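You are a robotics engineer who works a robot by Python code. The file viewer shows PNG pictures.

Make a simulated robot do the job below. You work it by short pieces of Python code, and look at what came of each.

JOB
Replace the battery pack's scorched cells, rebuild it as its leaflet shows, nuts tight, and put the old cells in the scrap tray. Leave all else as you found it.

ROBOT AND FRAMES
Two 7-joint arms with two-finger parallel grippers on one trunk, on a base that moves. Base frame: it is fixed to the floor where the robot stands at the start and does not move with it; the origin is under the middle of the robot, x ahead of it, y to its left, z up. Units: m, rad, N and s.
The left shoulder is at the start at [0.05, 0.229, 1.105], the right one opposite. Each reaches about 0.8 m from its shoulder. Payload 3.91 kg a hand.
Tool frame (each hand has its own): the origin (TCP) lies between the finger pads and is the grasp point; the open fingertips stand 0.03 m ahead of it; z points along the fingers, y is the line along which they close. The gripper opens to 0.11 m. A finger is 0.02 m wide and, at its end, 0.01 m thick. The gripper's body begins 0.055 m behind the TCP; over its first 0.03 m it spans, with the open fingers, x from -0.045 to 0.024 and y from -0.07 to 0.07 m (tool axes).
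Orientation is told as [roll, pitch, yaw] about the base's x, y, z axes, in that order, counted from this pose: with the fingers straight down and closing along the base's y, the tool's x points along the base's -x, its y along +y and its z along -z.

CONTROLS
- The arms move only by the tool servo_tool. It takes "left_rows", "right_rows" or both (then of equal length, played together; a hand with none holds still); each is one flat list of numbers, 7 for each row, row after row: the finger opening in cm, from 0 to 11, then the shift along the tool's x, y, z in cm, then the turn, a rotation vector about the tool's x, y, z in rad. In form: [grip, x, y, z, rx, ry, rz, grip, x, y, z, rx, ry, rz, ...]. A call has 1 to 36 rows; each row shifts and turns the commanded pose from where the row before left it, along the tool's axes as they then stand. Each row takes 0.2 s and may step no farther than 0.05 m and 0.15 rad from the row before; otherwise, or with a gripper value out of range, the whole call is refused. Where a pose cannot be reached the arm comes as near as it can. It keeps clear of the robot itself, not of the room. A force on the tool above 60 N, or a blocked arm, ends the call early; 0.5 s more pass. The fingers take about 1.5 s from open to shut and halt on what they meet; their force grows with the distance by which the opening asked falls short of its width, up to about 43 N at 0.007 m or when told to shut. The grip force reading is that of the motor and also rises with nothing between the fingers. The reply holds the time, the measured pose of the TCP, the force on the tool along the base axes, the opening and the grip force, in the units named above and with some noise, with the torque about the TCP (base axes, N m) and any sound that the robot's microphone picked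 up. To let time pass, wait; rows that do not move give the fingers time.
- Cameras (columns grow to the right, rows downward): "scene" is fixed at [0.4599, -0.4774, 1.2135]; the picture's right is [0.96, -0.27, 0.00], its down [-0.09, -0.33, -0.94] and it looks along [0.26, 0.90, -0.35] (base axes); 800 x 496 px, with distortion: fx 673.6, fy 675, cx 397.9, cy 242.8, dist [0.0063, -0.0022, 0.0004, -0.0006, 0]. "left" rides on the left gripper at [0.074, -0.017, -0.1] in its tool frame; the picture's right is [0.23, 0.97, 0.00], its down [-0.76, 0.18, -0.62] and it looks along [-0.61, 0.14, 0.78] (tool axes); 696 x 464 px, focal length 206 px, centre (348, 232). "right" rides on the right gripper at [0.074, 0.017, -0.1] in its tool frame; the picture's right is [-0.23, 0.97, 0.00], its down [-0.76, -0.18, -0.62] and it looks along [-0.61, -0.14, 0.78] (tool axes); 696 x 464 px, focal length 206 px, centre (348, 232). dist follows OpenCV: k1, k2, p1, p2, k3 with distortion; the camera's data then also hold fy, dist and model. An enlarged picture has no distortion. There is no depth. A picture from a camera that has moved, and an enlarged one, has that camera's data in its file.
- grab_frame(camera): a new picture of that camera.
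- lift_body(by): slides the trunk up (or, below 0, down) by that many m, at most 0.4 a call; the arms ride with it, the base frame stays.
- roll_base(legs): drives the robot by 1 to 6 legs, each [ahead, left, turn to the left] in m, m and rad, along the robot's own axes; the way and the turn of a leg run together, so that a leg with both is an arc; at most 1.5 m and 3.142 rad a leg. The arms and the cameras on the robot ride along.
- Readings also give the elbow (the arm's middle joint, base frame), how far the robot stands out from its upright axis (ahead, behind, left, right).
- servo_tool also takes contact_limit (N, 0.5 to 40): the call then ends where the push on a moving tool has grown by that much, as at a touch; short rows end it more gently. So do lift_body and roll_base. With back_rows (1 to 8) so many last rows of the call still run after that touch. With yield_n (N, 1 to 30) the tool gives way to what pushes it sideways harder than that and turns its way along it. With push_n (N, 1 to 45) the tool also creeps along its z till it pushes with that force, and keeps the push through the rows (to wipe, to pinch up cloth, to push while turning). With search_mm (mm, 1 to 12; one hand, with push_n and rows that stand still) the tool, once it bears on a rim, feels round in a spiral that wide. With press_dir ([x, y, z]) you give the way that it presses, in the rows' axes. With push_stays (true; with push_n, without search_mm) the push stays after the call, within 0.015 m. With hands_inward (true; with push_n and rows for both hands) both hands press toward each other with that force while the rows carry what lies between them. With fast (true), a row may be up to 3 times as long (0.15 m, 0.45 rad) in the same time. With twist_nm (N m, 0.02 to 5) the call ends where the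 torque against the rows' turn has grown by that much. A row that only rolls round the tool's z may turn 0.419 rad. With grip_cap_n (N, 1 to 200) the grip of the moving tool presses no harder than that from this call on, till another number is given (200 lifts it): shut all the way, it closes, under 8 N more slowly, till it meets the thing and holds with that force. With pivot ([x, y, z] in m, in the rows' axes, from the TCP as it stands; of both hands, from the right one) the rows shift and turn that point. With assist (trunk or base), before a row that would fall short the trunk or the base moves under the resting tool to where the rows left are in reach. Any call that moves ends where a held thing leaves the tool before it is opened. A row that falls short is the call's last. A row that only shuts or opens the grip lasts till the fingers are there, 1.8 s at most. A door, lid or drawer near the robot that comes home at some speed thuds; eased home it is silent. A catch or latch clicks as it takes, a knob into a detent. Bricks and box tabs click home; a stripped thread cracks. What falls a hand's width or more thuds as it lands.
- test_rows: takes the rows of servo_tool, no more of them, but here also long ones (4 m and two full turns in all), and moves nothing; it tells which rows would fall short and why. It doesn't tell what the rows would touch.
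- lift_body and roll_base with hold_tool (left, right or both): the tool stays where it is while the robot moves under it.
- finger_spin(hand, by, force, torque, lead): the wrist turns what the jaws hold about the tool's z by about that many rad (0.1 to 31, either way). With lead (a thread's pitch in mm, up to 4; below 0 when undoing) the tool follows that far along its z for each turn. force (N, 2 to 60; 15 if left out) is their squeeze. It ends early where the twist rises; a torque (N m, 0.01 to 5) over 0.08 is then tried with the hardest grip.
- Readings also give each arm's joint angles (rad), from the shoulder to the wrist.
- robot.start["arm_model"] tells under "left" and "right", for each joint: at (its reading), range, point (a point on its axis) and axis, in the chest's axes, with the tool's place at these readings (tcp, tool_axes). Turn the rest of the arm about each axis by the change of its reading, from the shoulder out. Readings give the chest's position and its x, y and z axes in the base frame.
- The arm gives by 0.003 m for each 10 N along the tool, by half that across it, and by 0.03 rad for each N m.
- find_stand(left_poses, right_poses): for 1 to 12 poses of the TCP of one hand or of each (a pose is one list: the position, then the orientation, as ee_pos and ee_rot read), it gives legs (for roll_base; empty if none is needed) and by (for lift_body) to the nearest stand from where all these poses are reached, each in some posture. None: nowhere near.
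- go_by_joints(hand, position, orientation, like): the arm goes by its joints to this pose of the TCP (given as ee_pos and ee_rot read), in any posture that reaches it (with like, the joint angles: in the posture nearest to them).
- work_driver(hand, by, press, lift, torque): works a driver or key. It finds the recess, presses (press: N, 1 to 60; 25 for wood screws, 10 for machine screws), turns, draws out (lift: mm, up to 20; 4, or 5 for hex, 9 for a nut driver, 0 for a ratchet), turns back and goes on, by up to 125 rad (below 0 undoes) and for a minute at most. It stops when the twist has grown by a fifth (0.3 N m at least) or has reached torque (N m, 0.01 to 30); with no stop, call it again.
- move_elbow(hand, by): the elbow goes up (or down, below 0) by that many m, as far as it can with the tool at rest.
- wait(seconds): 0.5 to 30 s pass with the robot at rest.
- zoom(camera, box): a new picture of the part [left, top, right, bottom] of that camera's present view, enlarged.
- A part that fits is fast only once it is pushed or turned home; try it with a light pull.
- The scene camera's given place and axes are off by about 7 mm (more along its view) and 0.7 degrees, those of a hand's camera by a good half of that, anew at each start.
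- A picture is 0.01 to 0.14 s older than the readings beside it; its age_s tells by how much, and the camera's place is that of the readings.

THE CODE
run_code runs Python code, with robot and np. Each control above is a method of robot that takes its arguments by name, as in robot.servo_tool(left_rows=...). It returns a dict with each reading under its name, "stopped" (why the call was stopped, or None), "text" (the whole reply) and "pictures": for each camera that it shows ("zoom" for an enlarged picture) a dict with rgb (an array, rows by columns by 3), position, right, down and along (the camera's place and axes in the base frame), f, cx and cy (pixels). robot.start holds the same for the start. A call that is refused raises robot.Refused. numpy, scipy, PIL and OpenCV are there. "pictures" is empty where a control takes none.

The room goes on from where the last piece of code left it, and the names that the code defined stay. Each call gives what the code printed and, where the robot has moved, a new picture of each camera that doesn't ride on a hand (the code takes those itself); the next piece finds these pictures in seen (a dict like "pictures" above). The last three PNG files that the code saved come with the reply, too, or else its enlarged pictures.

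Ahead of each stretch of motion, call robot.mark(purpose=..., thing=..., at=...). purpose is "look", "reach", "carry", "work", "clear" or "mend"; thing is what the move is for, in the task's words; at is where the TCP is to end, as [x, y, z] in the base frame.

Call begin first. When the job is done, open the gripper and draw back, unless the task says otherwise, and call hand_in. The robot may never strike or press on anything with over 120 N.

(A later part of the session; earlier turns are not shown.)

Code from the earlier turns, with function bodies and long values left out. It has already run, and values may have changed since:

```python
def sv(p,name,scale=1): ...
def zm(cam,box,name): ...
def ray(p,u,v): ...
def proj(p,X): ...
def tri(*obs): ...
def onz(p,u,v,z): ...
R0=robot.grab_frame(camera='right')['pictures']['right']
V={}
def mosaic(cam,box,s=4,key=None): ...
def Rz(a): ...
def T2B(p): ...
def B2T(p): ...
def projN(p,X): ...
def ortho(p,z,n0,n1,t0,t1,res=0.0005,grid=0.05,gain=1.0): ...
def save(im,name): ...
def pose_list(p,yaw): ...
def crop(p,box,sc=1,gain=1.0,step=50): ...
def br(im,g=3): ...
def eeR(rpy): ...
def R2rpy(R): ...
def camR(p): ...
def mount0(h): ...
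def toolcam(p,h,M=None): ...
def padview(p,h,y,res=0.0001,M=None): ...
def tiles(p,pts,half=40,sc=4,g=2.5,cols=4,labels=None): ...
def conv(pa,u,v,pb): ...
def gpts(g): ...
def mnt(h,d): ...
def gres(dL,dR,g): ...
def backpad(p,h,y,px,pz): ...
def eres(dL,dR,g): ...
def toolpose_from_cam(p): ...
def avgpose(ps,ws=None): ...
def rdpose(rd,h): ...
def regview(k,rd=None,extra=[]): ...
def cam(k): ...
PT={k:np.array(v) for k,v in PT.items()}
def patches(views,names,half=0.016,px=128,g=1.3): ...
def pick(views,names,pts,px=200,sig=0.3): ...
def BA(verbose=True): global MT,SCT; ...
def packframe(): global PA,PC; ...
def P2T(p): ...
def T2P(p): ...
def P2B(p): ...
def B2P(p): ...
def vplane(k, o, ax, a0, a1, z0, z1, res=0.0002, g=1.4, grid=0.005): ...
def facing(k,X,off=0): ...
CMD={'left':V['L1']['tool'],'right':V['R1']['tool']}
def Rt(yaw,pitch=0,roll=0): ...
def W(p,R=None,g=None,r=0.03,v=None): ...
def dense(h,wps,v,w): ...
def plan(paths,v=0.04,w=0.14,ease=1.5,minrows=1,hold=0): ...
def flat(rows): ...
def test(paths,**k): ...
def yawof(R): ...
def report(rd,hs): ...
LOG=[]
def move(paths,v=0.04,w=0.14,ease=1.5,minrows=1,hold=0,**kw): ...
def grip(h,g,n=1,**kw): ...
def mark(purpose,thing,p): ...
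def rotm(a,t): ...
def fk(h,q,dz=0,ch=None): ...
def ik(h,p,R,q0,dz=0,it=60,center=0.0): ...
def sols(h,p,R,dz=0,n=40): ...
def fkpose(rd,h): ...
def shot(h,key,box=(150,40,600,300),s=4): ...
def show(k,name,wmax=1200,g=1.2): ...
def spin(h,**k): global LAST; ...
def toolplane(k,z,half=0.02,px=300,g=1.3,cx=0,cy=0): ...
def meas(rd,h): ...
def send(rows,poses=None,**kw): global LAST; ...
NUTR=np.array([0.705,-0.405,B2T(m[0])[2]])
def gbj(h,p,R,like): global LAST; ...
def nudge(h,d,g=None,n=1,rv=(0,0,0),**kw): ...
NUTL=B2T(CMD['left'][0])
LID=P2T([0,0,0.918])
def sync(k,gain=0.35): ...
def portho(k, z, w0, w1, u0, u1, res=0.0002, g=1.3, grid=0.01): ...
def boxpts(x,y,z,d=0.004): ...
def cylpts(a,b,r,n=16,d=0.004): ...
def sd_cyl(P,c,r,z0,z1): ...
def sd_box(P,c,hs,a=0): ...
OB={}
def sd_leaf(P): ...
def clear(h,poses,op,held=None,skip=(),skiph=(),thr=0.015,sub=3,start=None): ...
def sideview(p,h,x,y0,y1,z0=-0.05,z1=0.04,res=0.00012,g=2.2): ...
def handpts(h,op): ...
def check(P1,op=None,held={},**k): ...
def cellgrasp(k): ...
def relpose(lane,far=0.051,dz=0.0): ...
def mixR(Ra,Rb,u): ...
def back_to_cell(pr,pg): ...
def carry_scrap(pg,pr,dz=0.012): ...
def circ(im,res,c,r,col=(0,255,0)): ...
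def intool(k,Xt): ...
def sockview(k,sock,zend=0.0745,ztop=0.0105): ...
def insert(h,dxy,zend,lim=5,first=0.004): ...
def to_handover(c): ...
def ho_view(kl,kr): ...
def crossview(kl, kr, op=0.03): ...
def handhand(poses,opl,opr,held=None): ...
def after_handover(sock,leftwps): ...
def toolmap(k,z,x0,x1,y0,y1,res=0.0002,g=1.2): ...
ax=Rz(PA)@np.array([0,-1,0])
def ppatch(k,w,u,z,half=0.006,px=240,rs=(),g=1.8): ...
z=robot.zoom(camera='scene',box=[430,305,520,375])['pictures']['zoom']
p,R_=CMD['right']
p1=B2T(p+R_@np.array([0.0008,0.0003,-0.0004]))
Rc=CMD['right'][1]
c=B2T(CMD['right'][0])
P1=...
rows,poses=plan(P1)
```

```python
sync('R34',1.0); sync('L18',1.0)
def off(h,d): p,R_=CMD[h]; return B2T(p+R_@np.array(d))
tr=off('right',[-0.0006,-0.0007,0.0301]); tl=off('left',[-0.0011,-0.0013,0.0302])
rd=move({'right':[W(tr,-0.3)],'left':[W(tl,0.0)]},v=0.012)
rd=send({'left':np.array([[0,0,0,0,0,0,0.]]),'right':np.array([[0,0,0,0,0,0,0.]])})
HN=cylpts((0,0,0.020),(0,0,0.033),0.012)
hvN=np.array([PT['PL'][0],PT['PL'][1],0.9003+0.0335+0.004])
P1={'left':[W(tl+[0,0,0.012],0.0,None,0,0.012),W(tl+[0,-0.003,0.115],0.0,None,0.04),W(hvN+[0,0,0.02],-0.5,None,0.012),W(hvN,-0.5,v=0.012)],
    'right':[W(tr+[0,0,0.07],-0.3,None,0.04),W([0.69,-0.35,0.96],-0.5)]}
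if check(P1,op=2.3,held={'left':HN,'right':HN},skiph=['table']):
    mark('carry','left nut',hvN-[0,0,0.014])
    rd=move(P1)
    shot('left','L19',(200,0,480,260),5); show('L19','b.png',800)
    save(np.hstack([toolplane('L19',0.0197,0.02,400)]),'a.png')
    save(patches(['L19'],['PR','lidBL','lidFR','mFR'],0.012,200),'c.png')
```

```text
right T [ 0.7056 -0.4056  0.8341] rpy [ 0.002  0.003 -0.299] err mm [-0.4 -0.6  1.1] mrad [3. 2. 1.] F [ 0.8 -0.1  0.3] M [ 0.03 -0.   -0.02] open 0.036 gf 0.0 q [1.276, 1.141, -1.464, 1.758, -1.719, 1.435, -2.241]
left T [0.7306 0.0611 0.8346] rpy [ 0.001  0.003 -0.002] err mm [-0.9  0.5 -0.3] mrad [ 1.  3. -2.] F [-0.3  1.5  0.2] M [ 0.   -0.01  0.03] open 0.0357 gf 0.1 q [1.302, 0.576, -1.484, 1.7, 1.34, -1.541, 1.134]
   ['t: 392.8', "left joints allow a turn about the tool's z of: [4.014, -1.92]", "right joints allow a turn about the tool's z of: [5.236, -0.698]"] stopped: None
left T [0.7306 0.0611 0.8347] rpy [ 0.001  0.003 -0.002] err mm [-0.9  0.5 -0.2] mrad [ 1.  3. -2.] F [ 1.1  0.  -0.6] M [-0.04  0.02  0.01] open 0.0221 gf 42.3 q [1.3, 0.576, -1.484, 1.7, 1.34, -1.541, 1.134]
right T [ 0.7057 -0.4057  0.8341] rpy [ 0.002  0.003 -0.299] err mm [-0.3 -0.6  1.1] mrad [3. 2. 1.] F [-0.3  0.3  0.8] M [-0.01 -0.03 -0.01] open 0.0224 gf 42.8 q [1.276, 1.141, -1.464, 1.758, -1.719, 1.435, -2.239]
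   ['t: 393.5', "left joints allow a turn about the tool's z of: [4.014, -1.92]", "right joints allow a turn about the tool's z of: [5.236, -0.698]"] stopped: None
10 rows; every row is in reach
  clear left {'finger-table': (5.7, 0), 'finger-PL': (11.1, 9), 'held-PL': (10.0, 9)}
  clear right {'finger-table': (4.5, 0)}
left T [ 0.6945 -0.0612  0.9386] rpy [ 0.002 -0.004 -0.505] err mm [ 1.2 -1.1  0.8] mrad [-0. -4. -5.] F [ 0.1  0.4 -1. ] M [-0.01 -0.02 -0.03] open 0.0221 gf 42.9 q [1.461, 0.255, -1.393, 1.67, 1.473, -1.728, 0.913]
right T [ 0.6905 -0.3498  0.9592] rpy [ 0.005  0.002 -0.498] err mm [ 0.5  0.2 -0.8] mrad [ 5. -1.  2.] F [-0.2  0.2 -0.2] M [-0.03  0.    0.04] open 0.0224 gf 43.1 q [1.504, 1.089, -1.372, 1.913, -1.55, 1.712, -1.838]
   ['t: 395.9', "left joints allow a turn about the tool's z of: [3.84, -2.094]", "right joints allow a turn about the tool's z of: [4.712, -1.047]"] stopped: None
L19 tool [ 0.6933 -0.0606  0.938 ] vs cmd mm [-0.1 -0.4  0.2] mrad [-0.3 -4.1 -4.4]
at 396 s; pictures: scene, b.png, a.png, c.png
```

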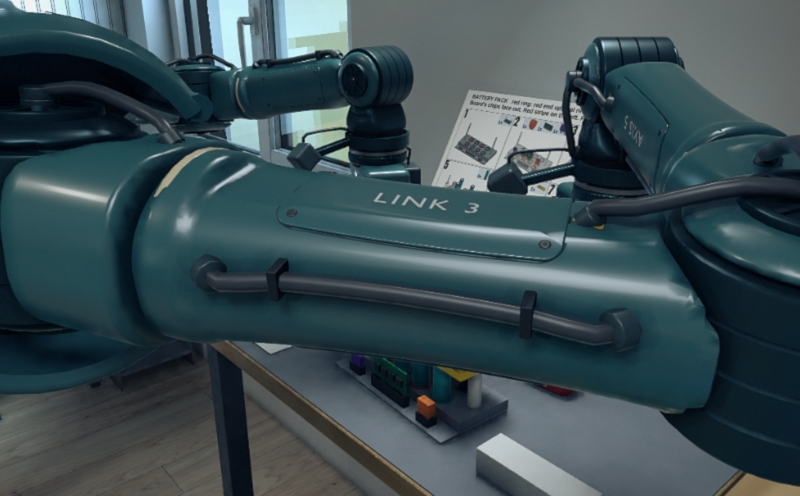

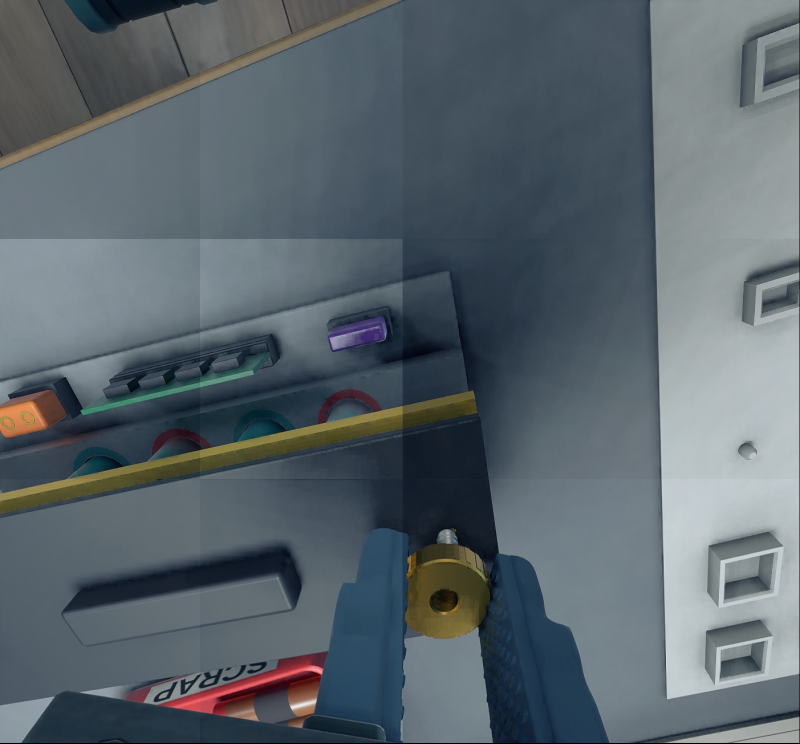

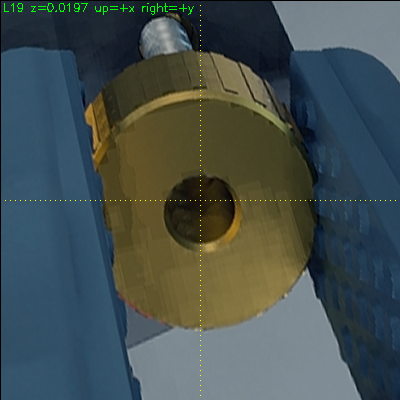

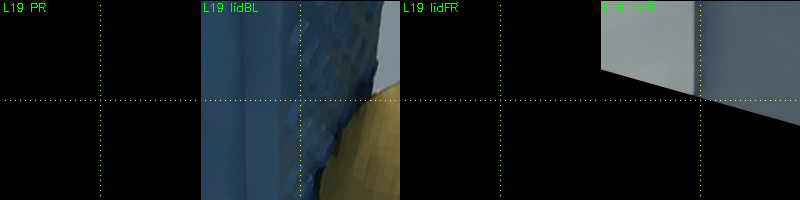

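```python
s_=intool('L19',[PT['PL'][0],PT['PL'][1],0.8859]); print(s_)
res=0.016/400
save(circ(circ(toolplane('L19',s_[2],0.008,400,1.8),res,(0,0),0.003),res,(0,0),0.00375),'a.png')
```

```text
[0.0003 0.0004 0.0521]
at 396 s; pictures: a.png
```

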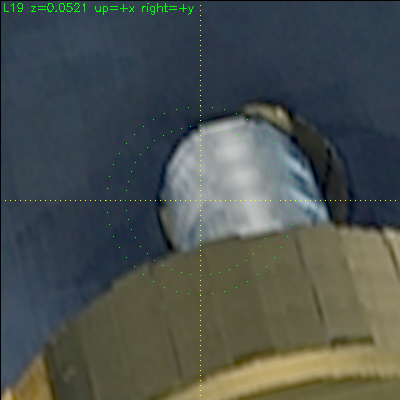

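```python
p,R_=CMD['left']; p1=B2T(p+R_@np.array([0.00135,0.0014,0]))
rd=move({'left':[W(p1-[0,0,0.0015],R_,None,0.001,0.0015),W([p1[0],p1[1],0.918],R_)]},v=0.002,ease=0.5,contact_limit=4)
print(B2T(CMD['left'][0]))
shot('left','L20',(280,110,420,250),6)
save(toolplane('L20',0.0197,0.02,500,1.8),'a.png')
```

```text
left T [ 0.6935 -0.058   0.9221] rpy [ 0.    -0.004 -0.505] err mm [ 0.6  0.3 -0.1] mrad [-2. -4. -5.] F [ 0.3  0.4 -0.4] M [ 0.02 -0.02  0.01] open 0.0221 gf 43.1 q [1.461, 0.267, -1.428, 1.679, 1.473, -1.693, 0.915]
   ['t: 398.6', "left joints allow a turn about the tool's z of: [3.84, -2.094]", "stopped in row 11 (left hand): the force on the tool changed by as much as was asked; the commanded pose now lies on the row's line, as far along as the tool got"] stopped: stopped in row 11 (left hand): the force on the tool changed by as much as was asked; the commanded pose now lies on the row's line, as far along as the tool got
[ 0.6929 -0.0583  0.9222]
L20 tool [ 0.6926 -0.0586  0.9224] vs cmd mm [-0.3 -0.4  0.1] mrad [-1.4 -3.8 -3.6]
at 399 s; pictures: scene, a.png
```

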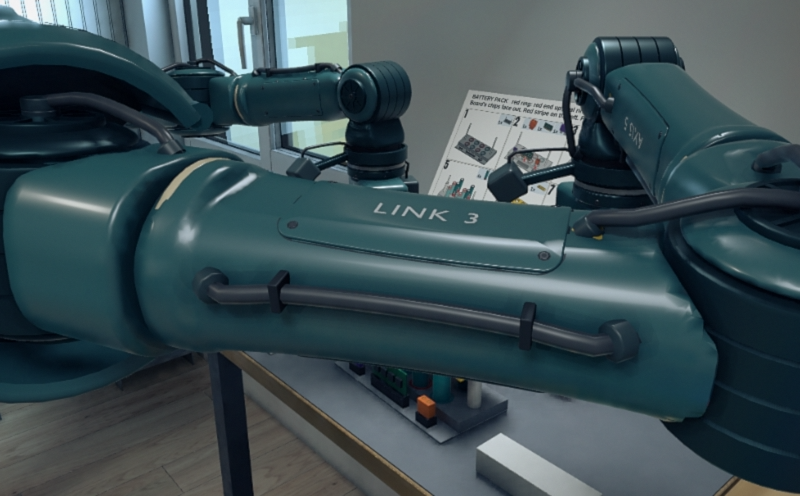

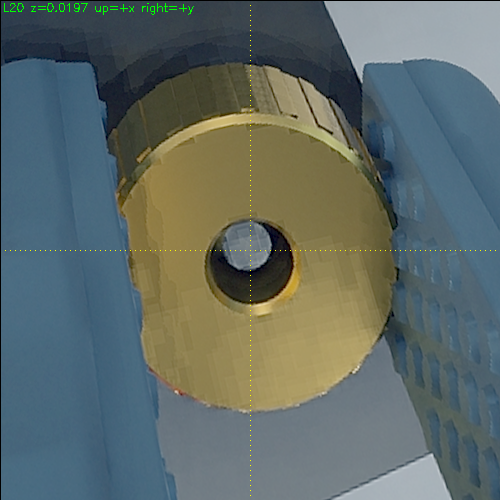

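```python
mark('work','left nut',[PT['PL'][0],PT['PL'][1],0.919])
rd=nudge('left',[-0.0012,0,0],g=2.9,n=2)
rd=spin('left',by=31,lead=1.0,force=20,torque=0.3)
shot('left','L21',(280,110,420,250),6)
save(toolplane('L21',0.0197,0.02,500,1.8),'a.png')
```

```text
left T [ 0.6931 -0.0586  0.9227] rpy [ 0.001 -0.002 -0.504] err mm [-0.8  0.2  0.5] mrad [-0. -2. -4.] F [-0.1  0.5 -0.5] M [ 0.02  0.   -0.02] open 0.0293 gf 0.2 q [1.461, 0.265, -1.428, 1.674, 1.473, -1.693, 0.909]
   ['t: 399.4', "left joints allow a turn about the tool's z of: [3.84, -2.094]"] stopped: None
left T [ 0.6944 -0.0602  0.9188] rpy [ 0.01  -0.007  2.289] err mm [ 0.  -0.4  0.2] mrad [-0. -0.  0.] F [-0.6  0.4  0. ] M [0.02 0.01 0.01] open 0.0356 gf 0.0 q [1.333, 0.236, -1.288, 1.66, 1.367, -1.812, -2.608]
   ['t: 464.9', 'fingers rolled: 22.34', 'strokes: 8'] stopped: None
L21 tool [ 0.6934 -0.0601  0.9187] vs cmd mm [-0.9 -0.3  0.2] mrad [-0.6 -0.1 -0.3]
at 465 s; pictures: scene, a.png
```

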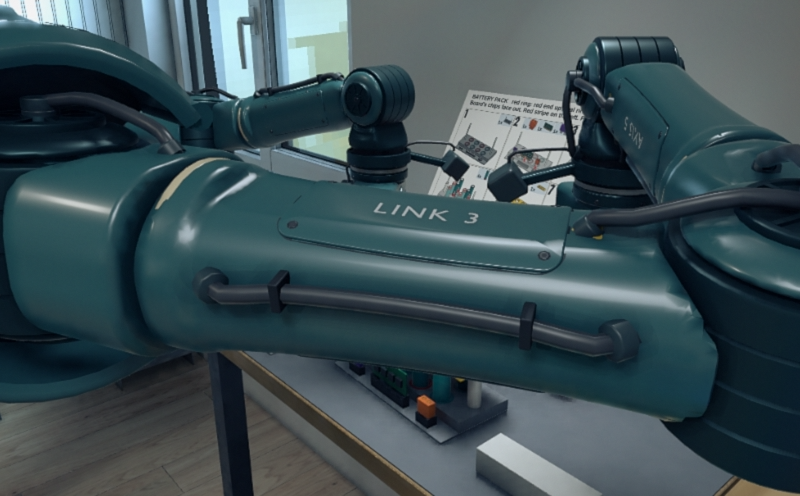

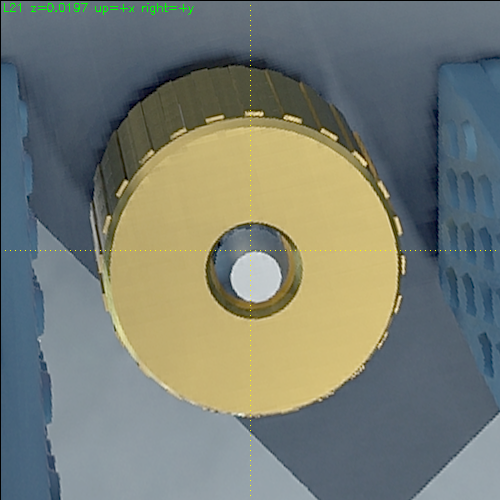

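```python
rd=spin('left',by=10,lead=1.0,force=20,torque=0.3)
shot('left','L22',(200,40,480,260),5)
save(np.hstack([toolplane('L22',0.0197,0.02,500,1.8),toolplane('L3',0.0197,0.02,500,1.8)]),'a.png')
mosaic('scene',[330,340,520,445],6,'S14')
save(np.vstack([portho(k,0.8135,-0.07,0.04,-0.11,0.11,0.00025) for k in ['S14','S1b']]),'b.png')
```

```text
left T [ 0.6943 -0.0585  0.918 ] rpy [-0.005 -0.004 -1.995] err mm [ 0.2  0.2 -0.2] mrad [-1. -0.  0.] F [-0.7  0.1 -1.5] M [-0.02 -0.02  0.  ] open 0.0362 gf 0.1 q [1.213, 0.195, -1.145, 1.667, 1.239, -1.937, -0.641]
   ['t: 498.4', 'fingers rolled: 4.259', 'strokes: 4', 'stopped: the twist at the wrist rose to the torque asked for'] stopped: the twist at the wrist rose to the torque asked for
L22 tool [ 0.693  -0.0587  0.9182] vs cmd mm [-1.  -0.1 -0.1] mrad [ 0.8  0.7 -0.7]
at 498 s; pictures: scene, a.png, b.png
```

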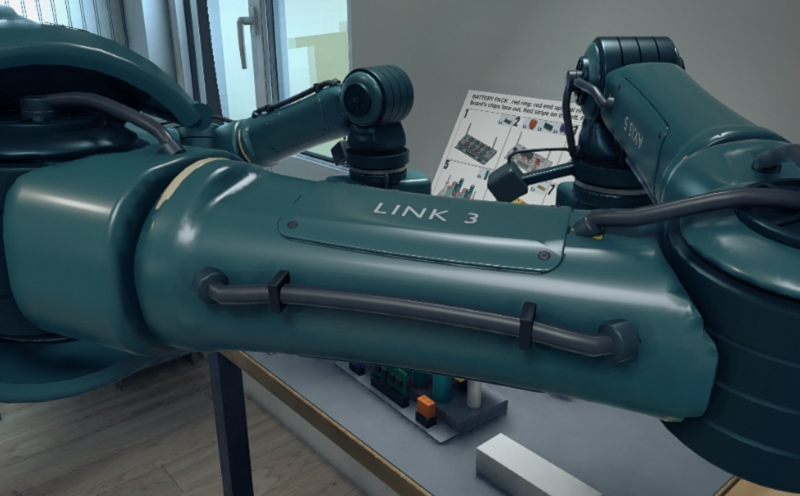

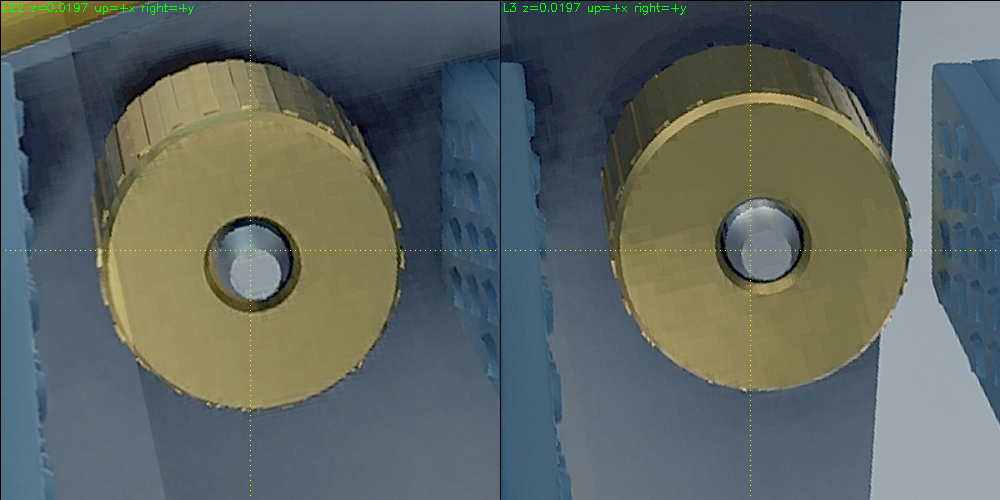

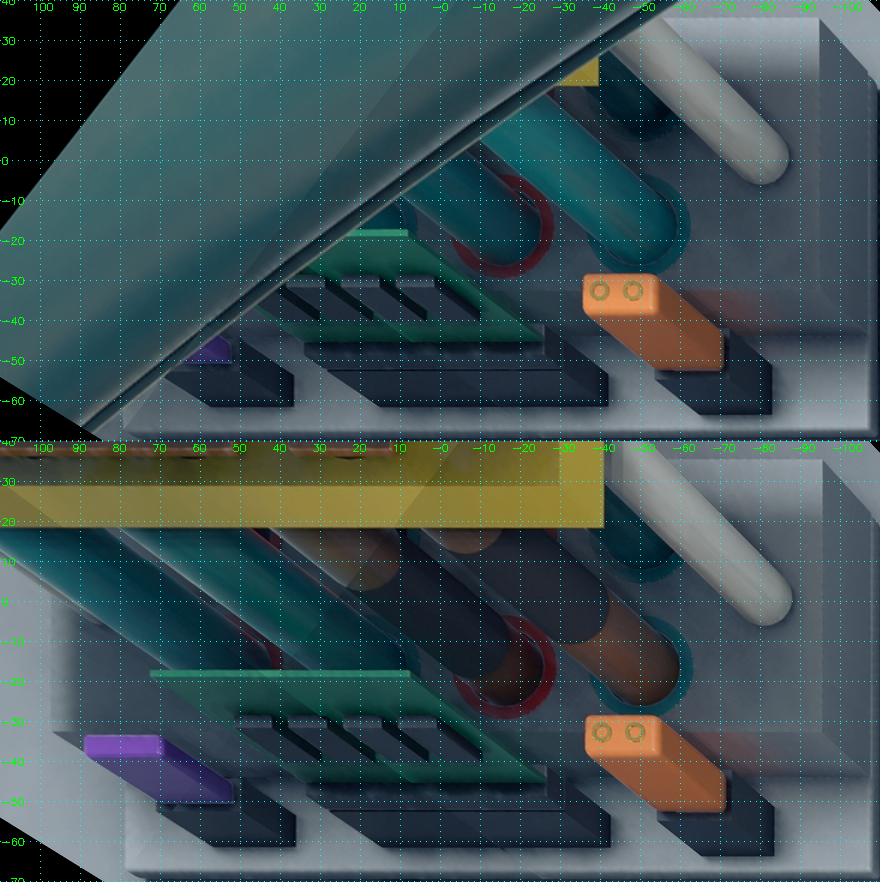

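```python
cl=B2T(CMD['left'][0]); yl=yawof(CMD['left'][1]); cr=B2T(CMD['right'][0])
hvN=np.array([PT['PR'][0],PT['PR'][1]+0.0007,0.9003+0.0345+0.004])
LEND=np.array([0.66,0.14,1.05])
P1={'left':[W(cl+[0,0,0.03],yl,3.6,0.0,0.03),W(cl+[0,0.01,0.08],yl+0.1,11,0.03),W(LEND,-0.6)],
    'right':[W(hvN+[0,0,0.024],-0.7,None,0.014),W(hvN,-0.7,v=0.012)]}
rows,poses=plan(P1); handhand(poses,11,2.3)
if check(P1,op=3.6,held={'right':HN}):
    mark('carry','right nut',hvN-[0,0,0.014])
    rd=move(P1)
    shot('right','R35',(280,100,420,250),6)
    s_=intool('R35',[hvN[0],hvN[1],0.8859]); print(s_)
    res=0.016/400
    save(np.hstack([circ(circ(toolplane('R35',s_[2],0.008,400,1.8),res,(0,0),0.003),res,(0,0),0.00375),toolplane('R35',0.0213,0.02,400)]),'a.png')
    sv(robot.zoom(camera='scene',box=[430,295,520,365])['pictures']['zoom'],'c.png')
```

```text
hand-hand [158, 145, 139, 136, 133, 131, 131, 131, 136, 149, 165, 182, 188]
13 rows; every row is in reach
  clear left {'finger-PL': (14.7, 0), 'finger-frame2': (14.9, 0), 'finger-lid2': (4.9, 0)}
  clear right {'held-PR': (10.0, 12)}
left T [0.6589 0.1398 1.0492] rpy [ 0.    -0.001 -0.601] err mm [-1.1 -0.2 -0.8] mrad [-1. -1. -1.] F [0.8 0.6 0.1] M [ 0.   -0.01  0.  ] open 0.1095 gf 0.0 q [1.805, 0.885, -1.396, 1.998, 1.861, -1.827, 0.579]
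right T [ 0.6834 -0.2233  0.9379] rpy [ 0.002  0.007 -0.698] err mm [ 1.2 -0.1 -0.9] mrad [6. 4. 2.] F [ 1.3  0.  -0.7] M [-0.03  0.    0.02] open 0.0224 gf 42.8 q [1.492, 0.773, -1.403, 1.951, -1.574, 1.691, -1.288]
   ['t: 501.5', "left joints allow a turn about the tool's z of: [3.491, -2.443]", "right joints allow a turn about the tool's z of: [4.189, -1.571]"] stopped: None
R35 tool [ 0.6833 -0.2237  0.9381] vs cmd mm [ 1.1 -0.5 -0.7] mrad [7.3 3.9 3.1]
[ 0.0008 -0.0005  0.0522]
at 501 s; pictures: scene, a.png, c.png
```

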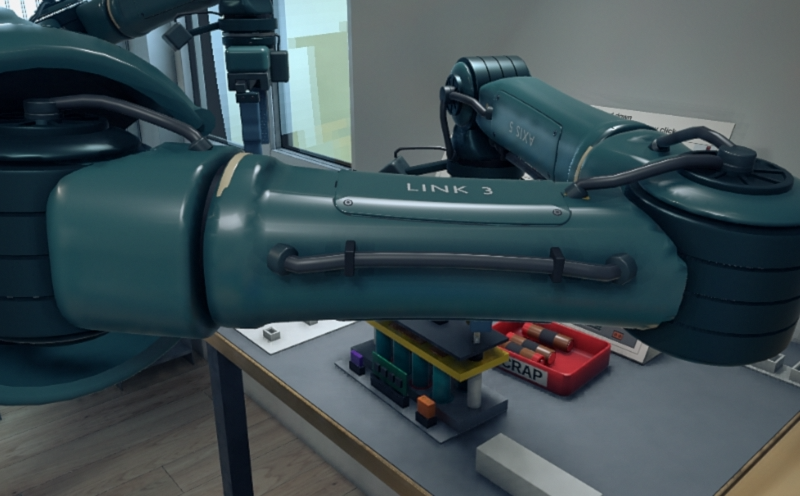

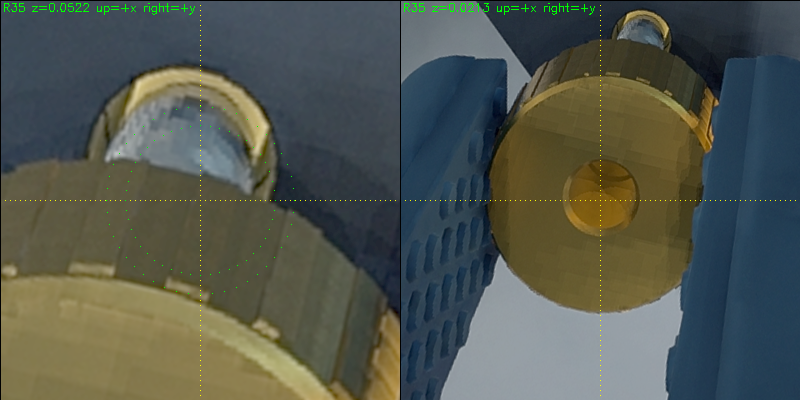

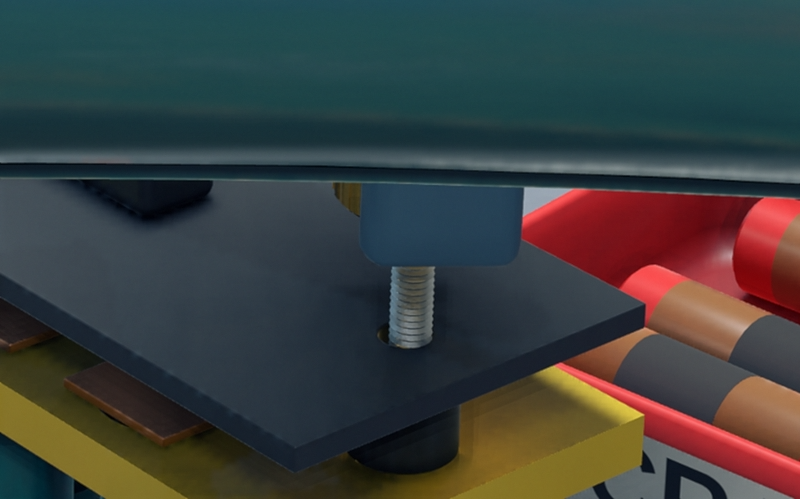

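```python
sync('R35',0.6)
p,R_=CMD['right']; p1=B2T(p+R_@np.array([0.0005,-0.0009,0]))
rd=move({'right':[W(p1-[0,0,0.0015],-0.7,None,0.001,0.0015),W([p1[0],p1[1],0.919],-0.7)]},v=0.002,ease=0.5,contact_limit=4)
print(B2T(CMD['right'][0]))
shot('right','R36',(280,110,420,250),6)
save(toolplane('R36',0.0213,0.02,500,1.8),'a.png')
```

```text
right T [ 0.6825 -0.2232  0.9253] rpy [ 0.006  0.    -0.696] err mm [ 0.6  0.6 -0.1] mrad [ 5. -4.  4.] F [-0.   0.4  1.4] M [-0.    0.01  0.  ] open 0.0223 gf 43.2 q [1.47, 0.777, -1.419, 1.965, -1.609, 1.67, -1.283]
   ['t: 503.9', "right joints allow a turn about the tool's z of: [4.189, -1.571]", "stopped in row 10 (right hand): the force on the tool changed by as much as was asked; the commanded pose now lies on the row's line, as far along as the tool got"] stopped: stopped in row 10 (right hand): the force on the tool changed by as much as was asked; the commanded pose now lies on the row's line, as far along as the tool got
[ 0.6819 -0.2238  0.9254]
R36 tool [ 0.682  -0.2237  0.9257] vs cmd mm [0.1 0.1 0.2] mrad [ 3.4 -3.4  4.1]
at 504 s; pictures: scene, a.png
```

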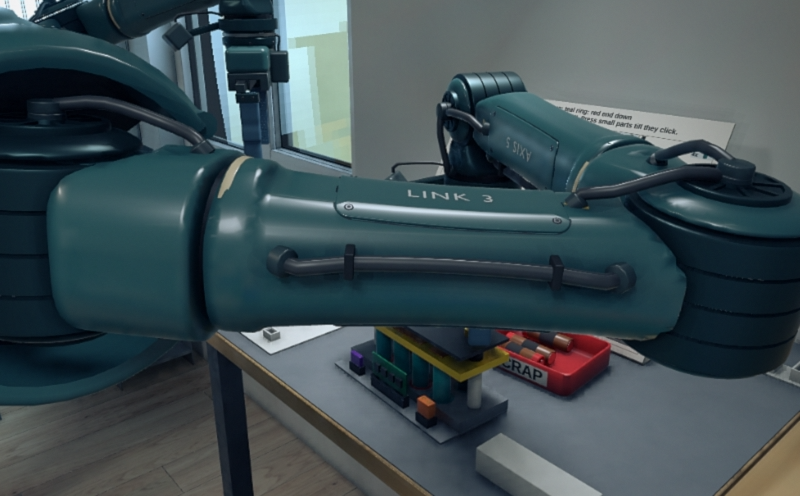

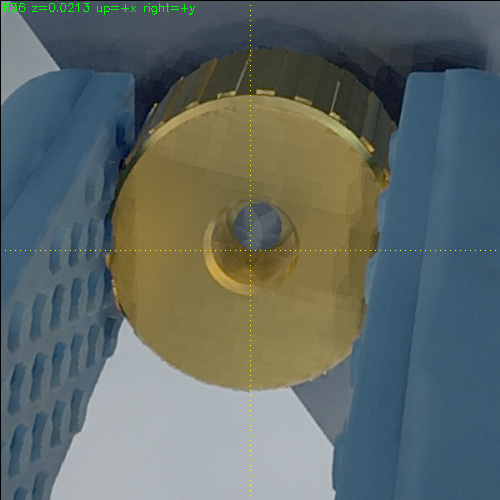

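```python
mark('work','right nut',[hvN[0],hvN[1],0.921])
rd=spin('right',by=31,lead=1.0,force=20,torque=0.3)
shot('right','R37',(280,110,420,250),6)
a=toolplane('R37',0.0213,0.02,500,1.8)
if not rd['stopped']:
    rd=spin('right',by=10,lead=1.0,force=20,torque=0.3)
shot('right','R38',(280,110,420,250),6)
save(np.hstack([a,toolplane('R38',0.0213,0.02,500,1.8),toolplane('R3',0.0203,0.02,500,1.8)]),'a.png')
```

```text
right T [ 0.6805 -0.2233  0.922 ] rpy [-0.001  0.004  1.729] err mm [-0.1 -0.3 -0.3] mrad [-1.  1.  0.] F [ 0.1 -0.7 -0.1] M [-0.01 -0.02  0.  ] open 0.0352 gf 0.0 q [1.162, 0.696, -1.054, 1.965, -1.78, 1.909, 2.545]
   ['t: 572.2', 'fingers rolled: 22.689', 'strokes: 8'] stopped: None
R37 tool [ 0.6807 -0.2233  0.9221] vs cmd mm [ 0.1 -0.3 -0.2] mrad [-0.6 -0.5  0.7]
right T [ 0.6817 -0.2241  0.9219] rpy [ 0.005  0.001 -2.443] err mm [ 0.5 -0.4  0.2] mrad [-1. -0.  1.] F [-0.3  0.3 -0.5] M [0.02 0.   0.01] open 0.0351 gf 0.0 q [1.234, 0.728, -1.148, 1.967, -1.737, 1.841, 0.447]
   ['t: 603.8', 'fingers rolled: 4.102', 'strokes: 4', 'stopped: the twist at the wrist rose to the torque asked for'] stopped: the twist at the wrist rose to the torque asked for
R38 tool [ 0.681  -0.2237  0.9214] vs cmd mm [-0.2  0.  -0.2] mrad [ 0.4 -0.3  0.1]
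at 604 s; pictures: scene, a.png
```

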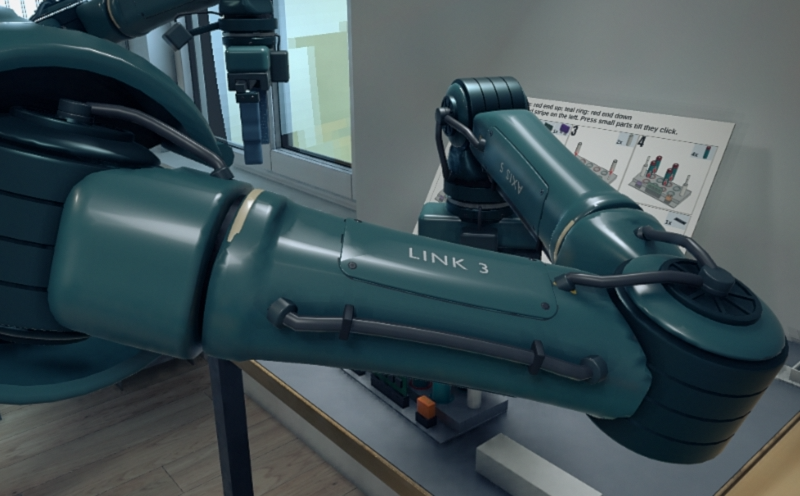

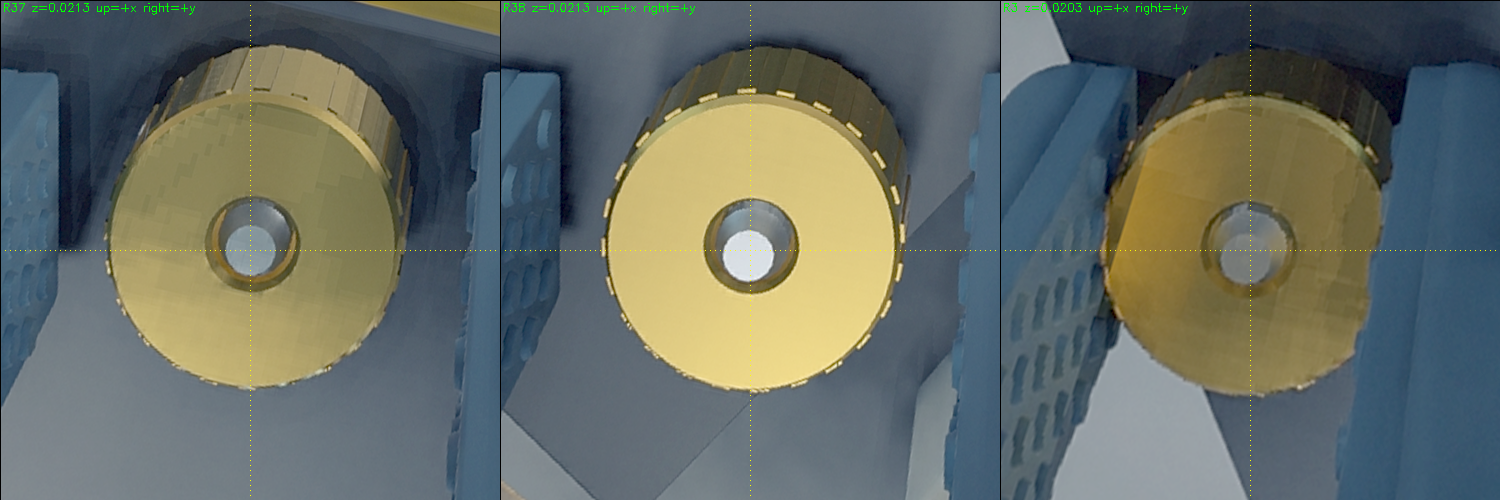

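```python
cr=B2T(CMD['right'][0]); yr=yawof(CMD['right'][1]); REND=np.array([0.66,-0.22,1.09])
P1={'right':[W(cr+[0,0,0.03],yr,3.6,0.0,0.03),W(REND,-1.5,11)]}
if check(P1,op=3.6):
    mark('clear','right nut',REND)
    rd=move(P1)
    sv(robot.zoom(camera='scene',box=[320,265,620,451])['pictures']['zoom'],'a.png')
    mosaic('scene',[330,265,520,445],6,'S15')
    save(np.vstack([vplane(k,P2T([-0.033,0,0]),ax,-0.11,0.13,0.79,0.92,0.00025) for k in ['S15','S1b']]),'b.png')
    shot('right','R39',(150,0,520,280),4); show('R39','c.png',1000,1.4)
```

```text
10 rows; every row is in reach
  clear right {'finger-PR': (14.0, 0), 'finger-frame2': (14.1, 0), 'finger-lid2': (8.1, 0)}
right T [ 0.6596 -0.2197  1.0891] rpy [ 0.004 -0.001 -1.494] err mm [-0.4  0.3 -0.9] mrad [-1. -4.  6.] F [ 0.8 -0.4  0.1] M [ 0.05 -0.    0.01] open 0.1098 gf 0.0 q [1.96, 0.74, -1.473, 1.885, -1.18, 1.813, -0.459]
   ['t: 606.3', "right joints allow a turn about the tool's z of: [3.84, -2.618]"] stopped: None
R39 tool [ 0.6596 -0.219   1.0898] vs cmd mm [-0.4  1.  -0.2] mrad [-0.6 -3.7  6. ]
at 606 s; pictures: scene, a.png, b.png, c.png
```

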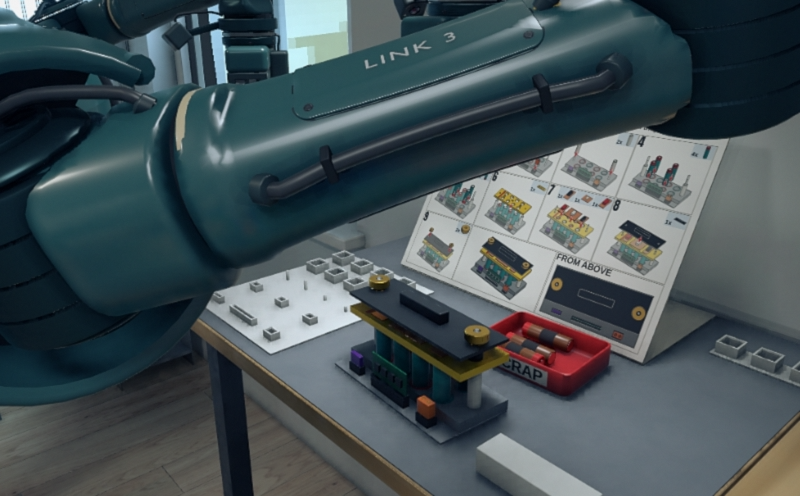

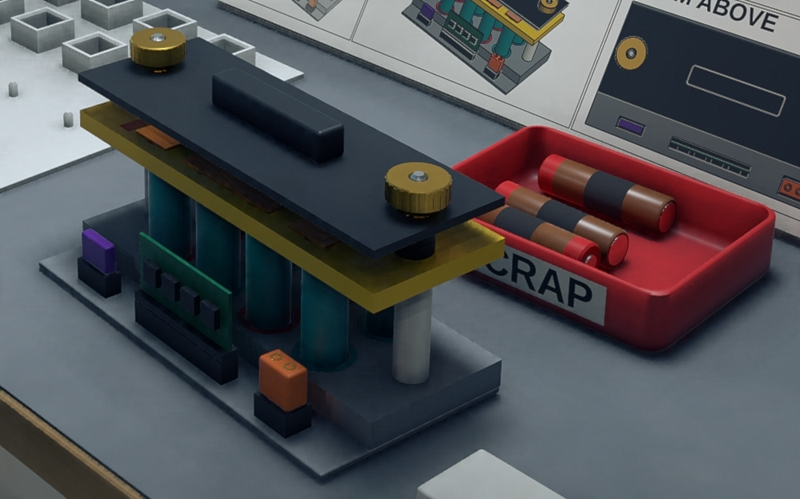

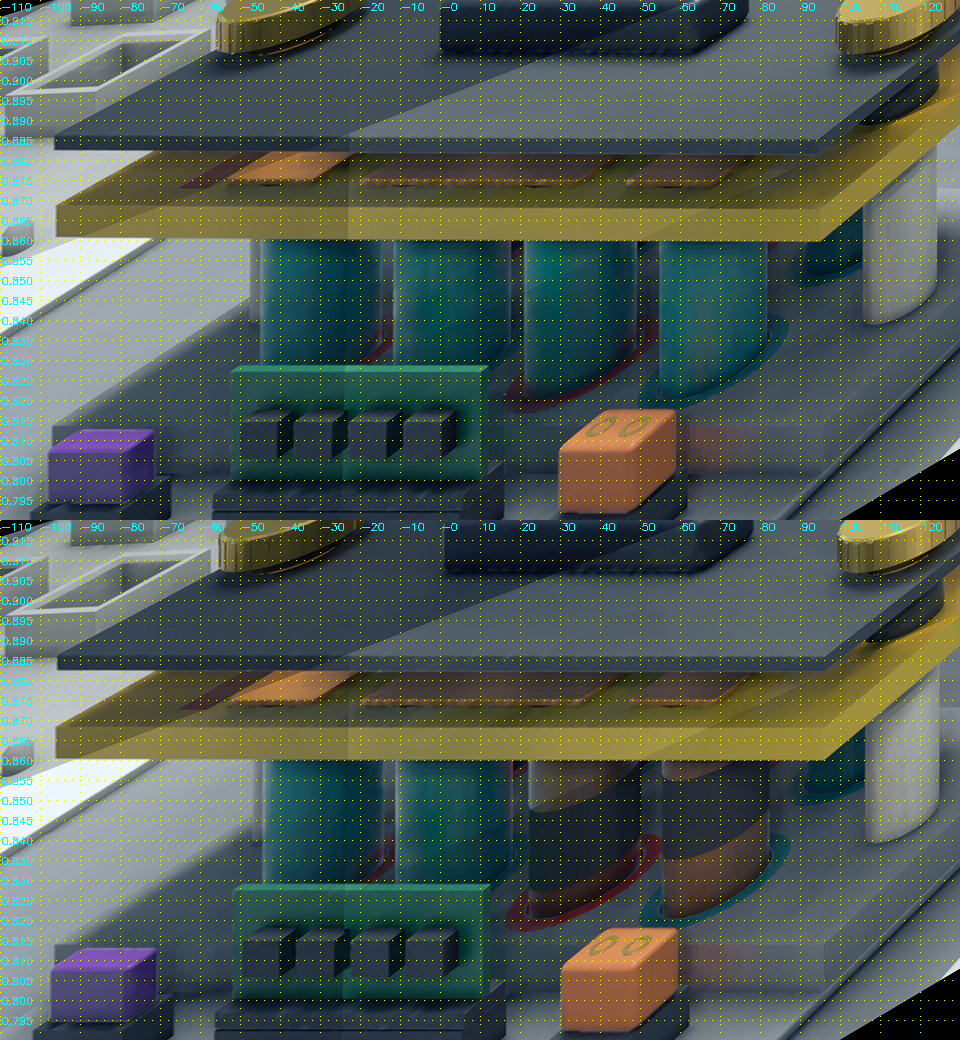

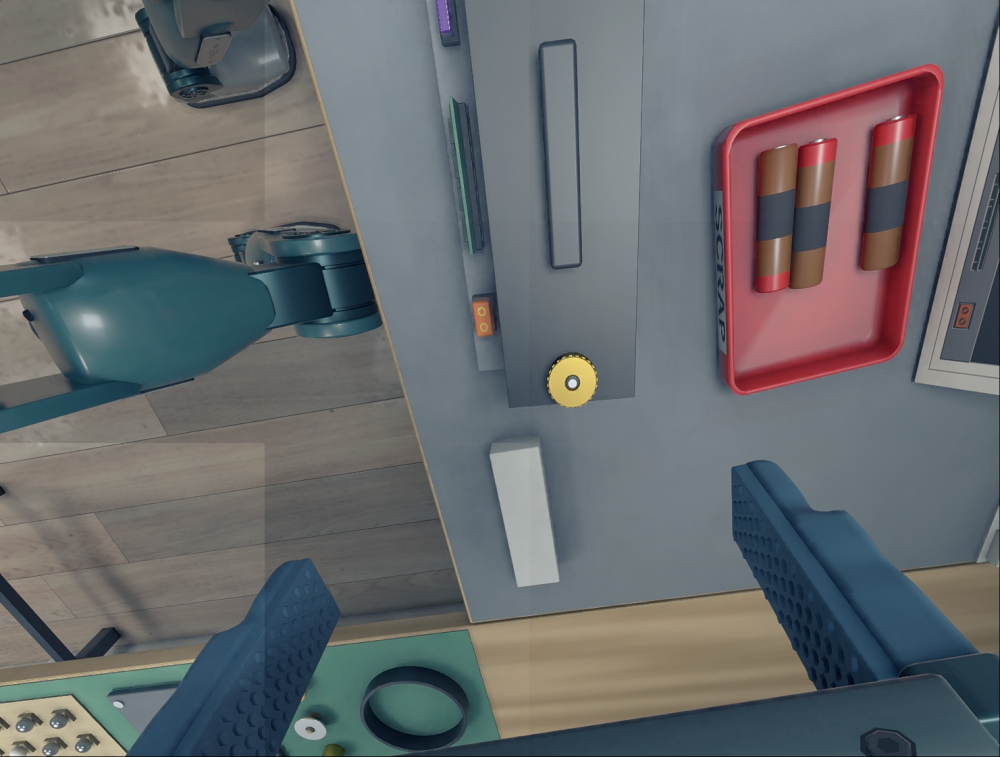

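```python
now=robot.grab_frame(camera='right')['pictures']['right']; now['cam']='right'; now['tool']=V['R39']['tool']
old=dict(R0); old['cam']='right'; old['tool']=V['R0']['tool']
save(np.hstack([ortho(cam(p),0.80,0.2,0.7,-0.8,-0.35,0.0009,grid=0.05) for p in (old,now)]),'a.png')
print([l for l in LOG if any('sound' in k or 'heard' in k for k in l[2])][:3])
print(set(x for l in LOG for x in l[2]['text'].split('\n') if any(w in x.lower() for w in ('click','thud','crack','sound','heard'))))
```

```text
[]
set()
at 606 s; pictures: a.png
```

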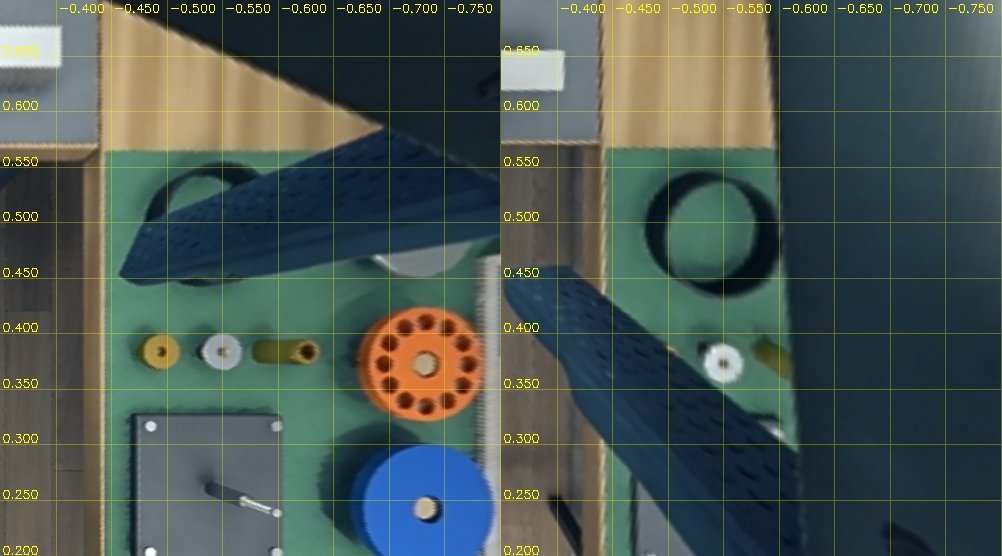

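Request:
hand_in()

```text
Handed in.
```

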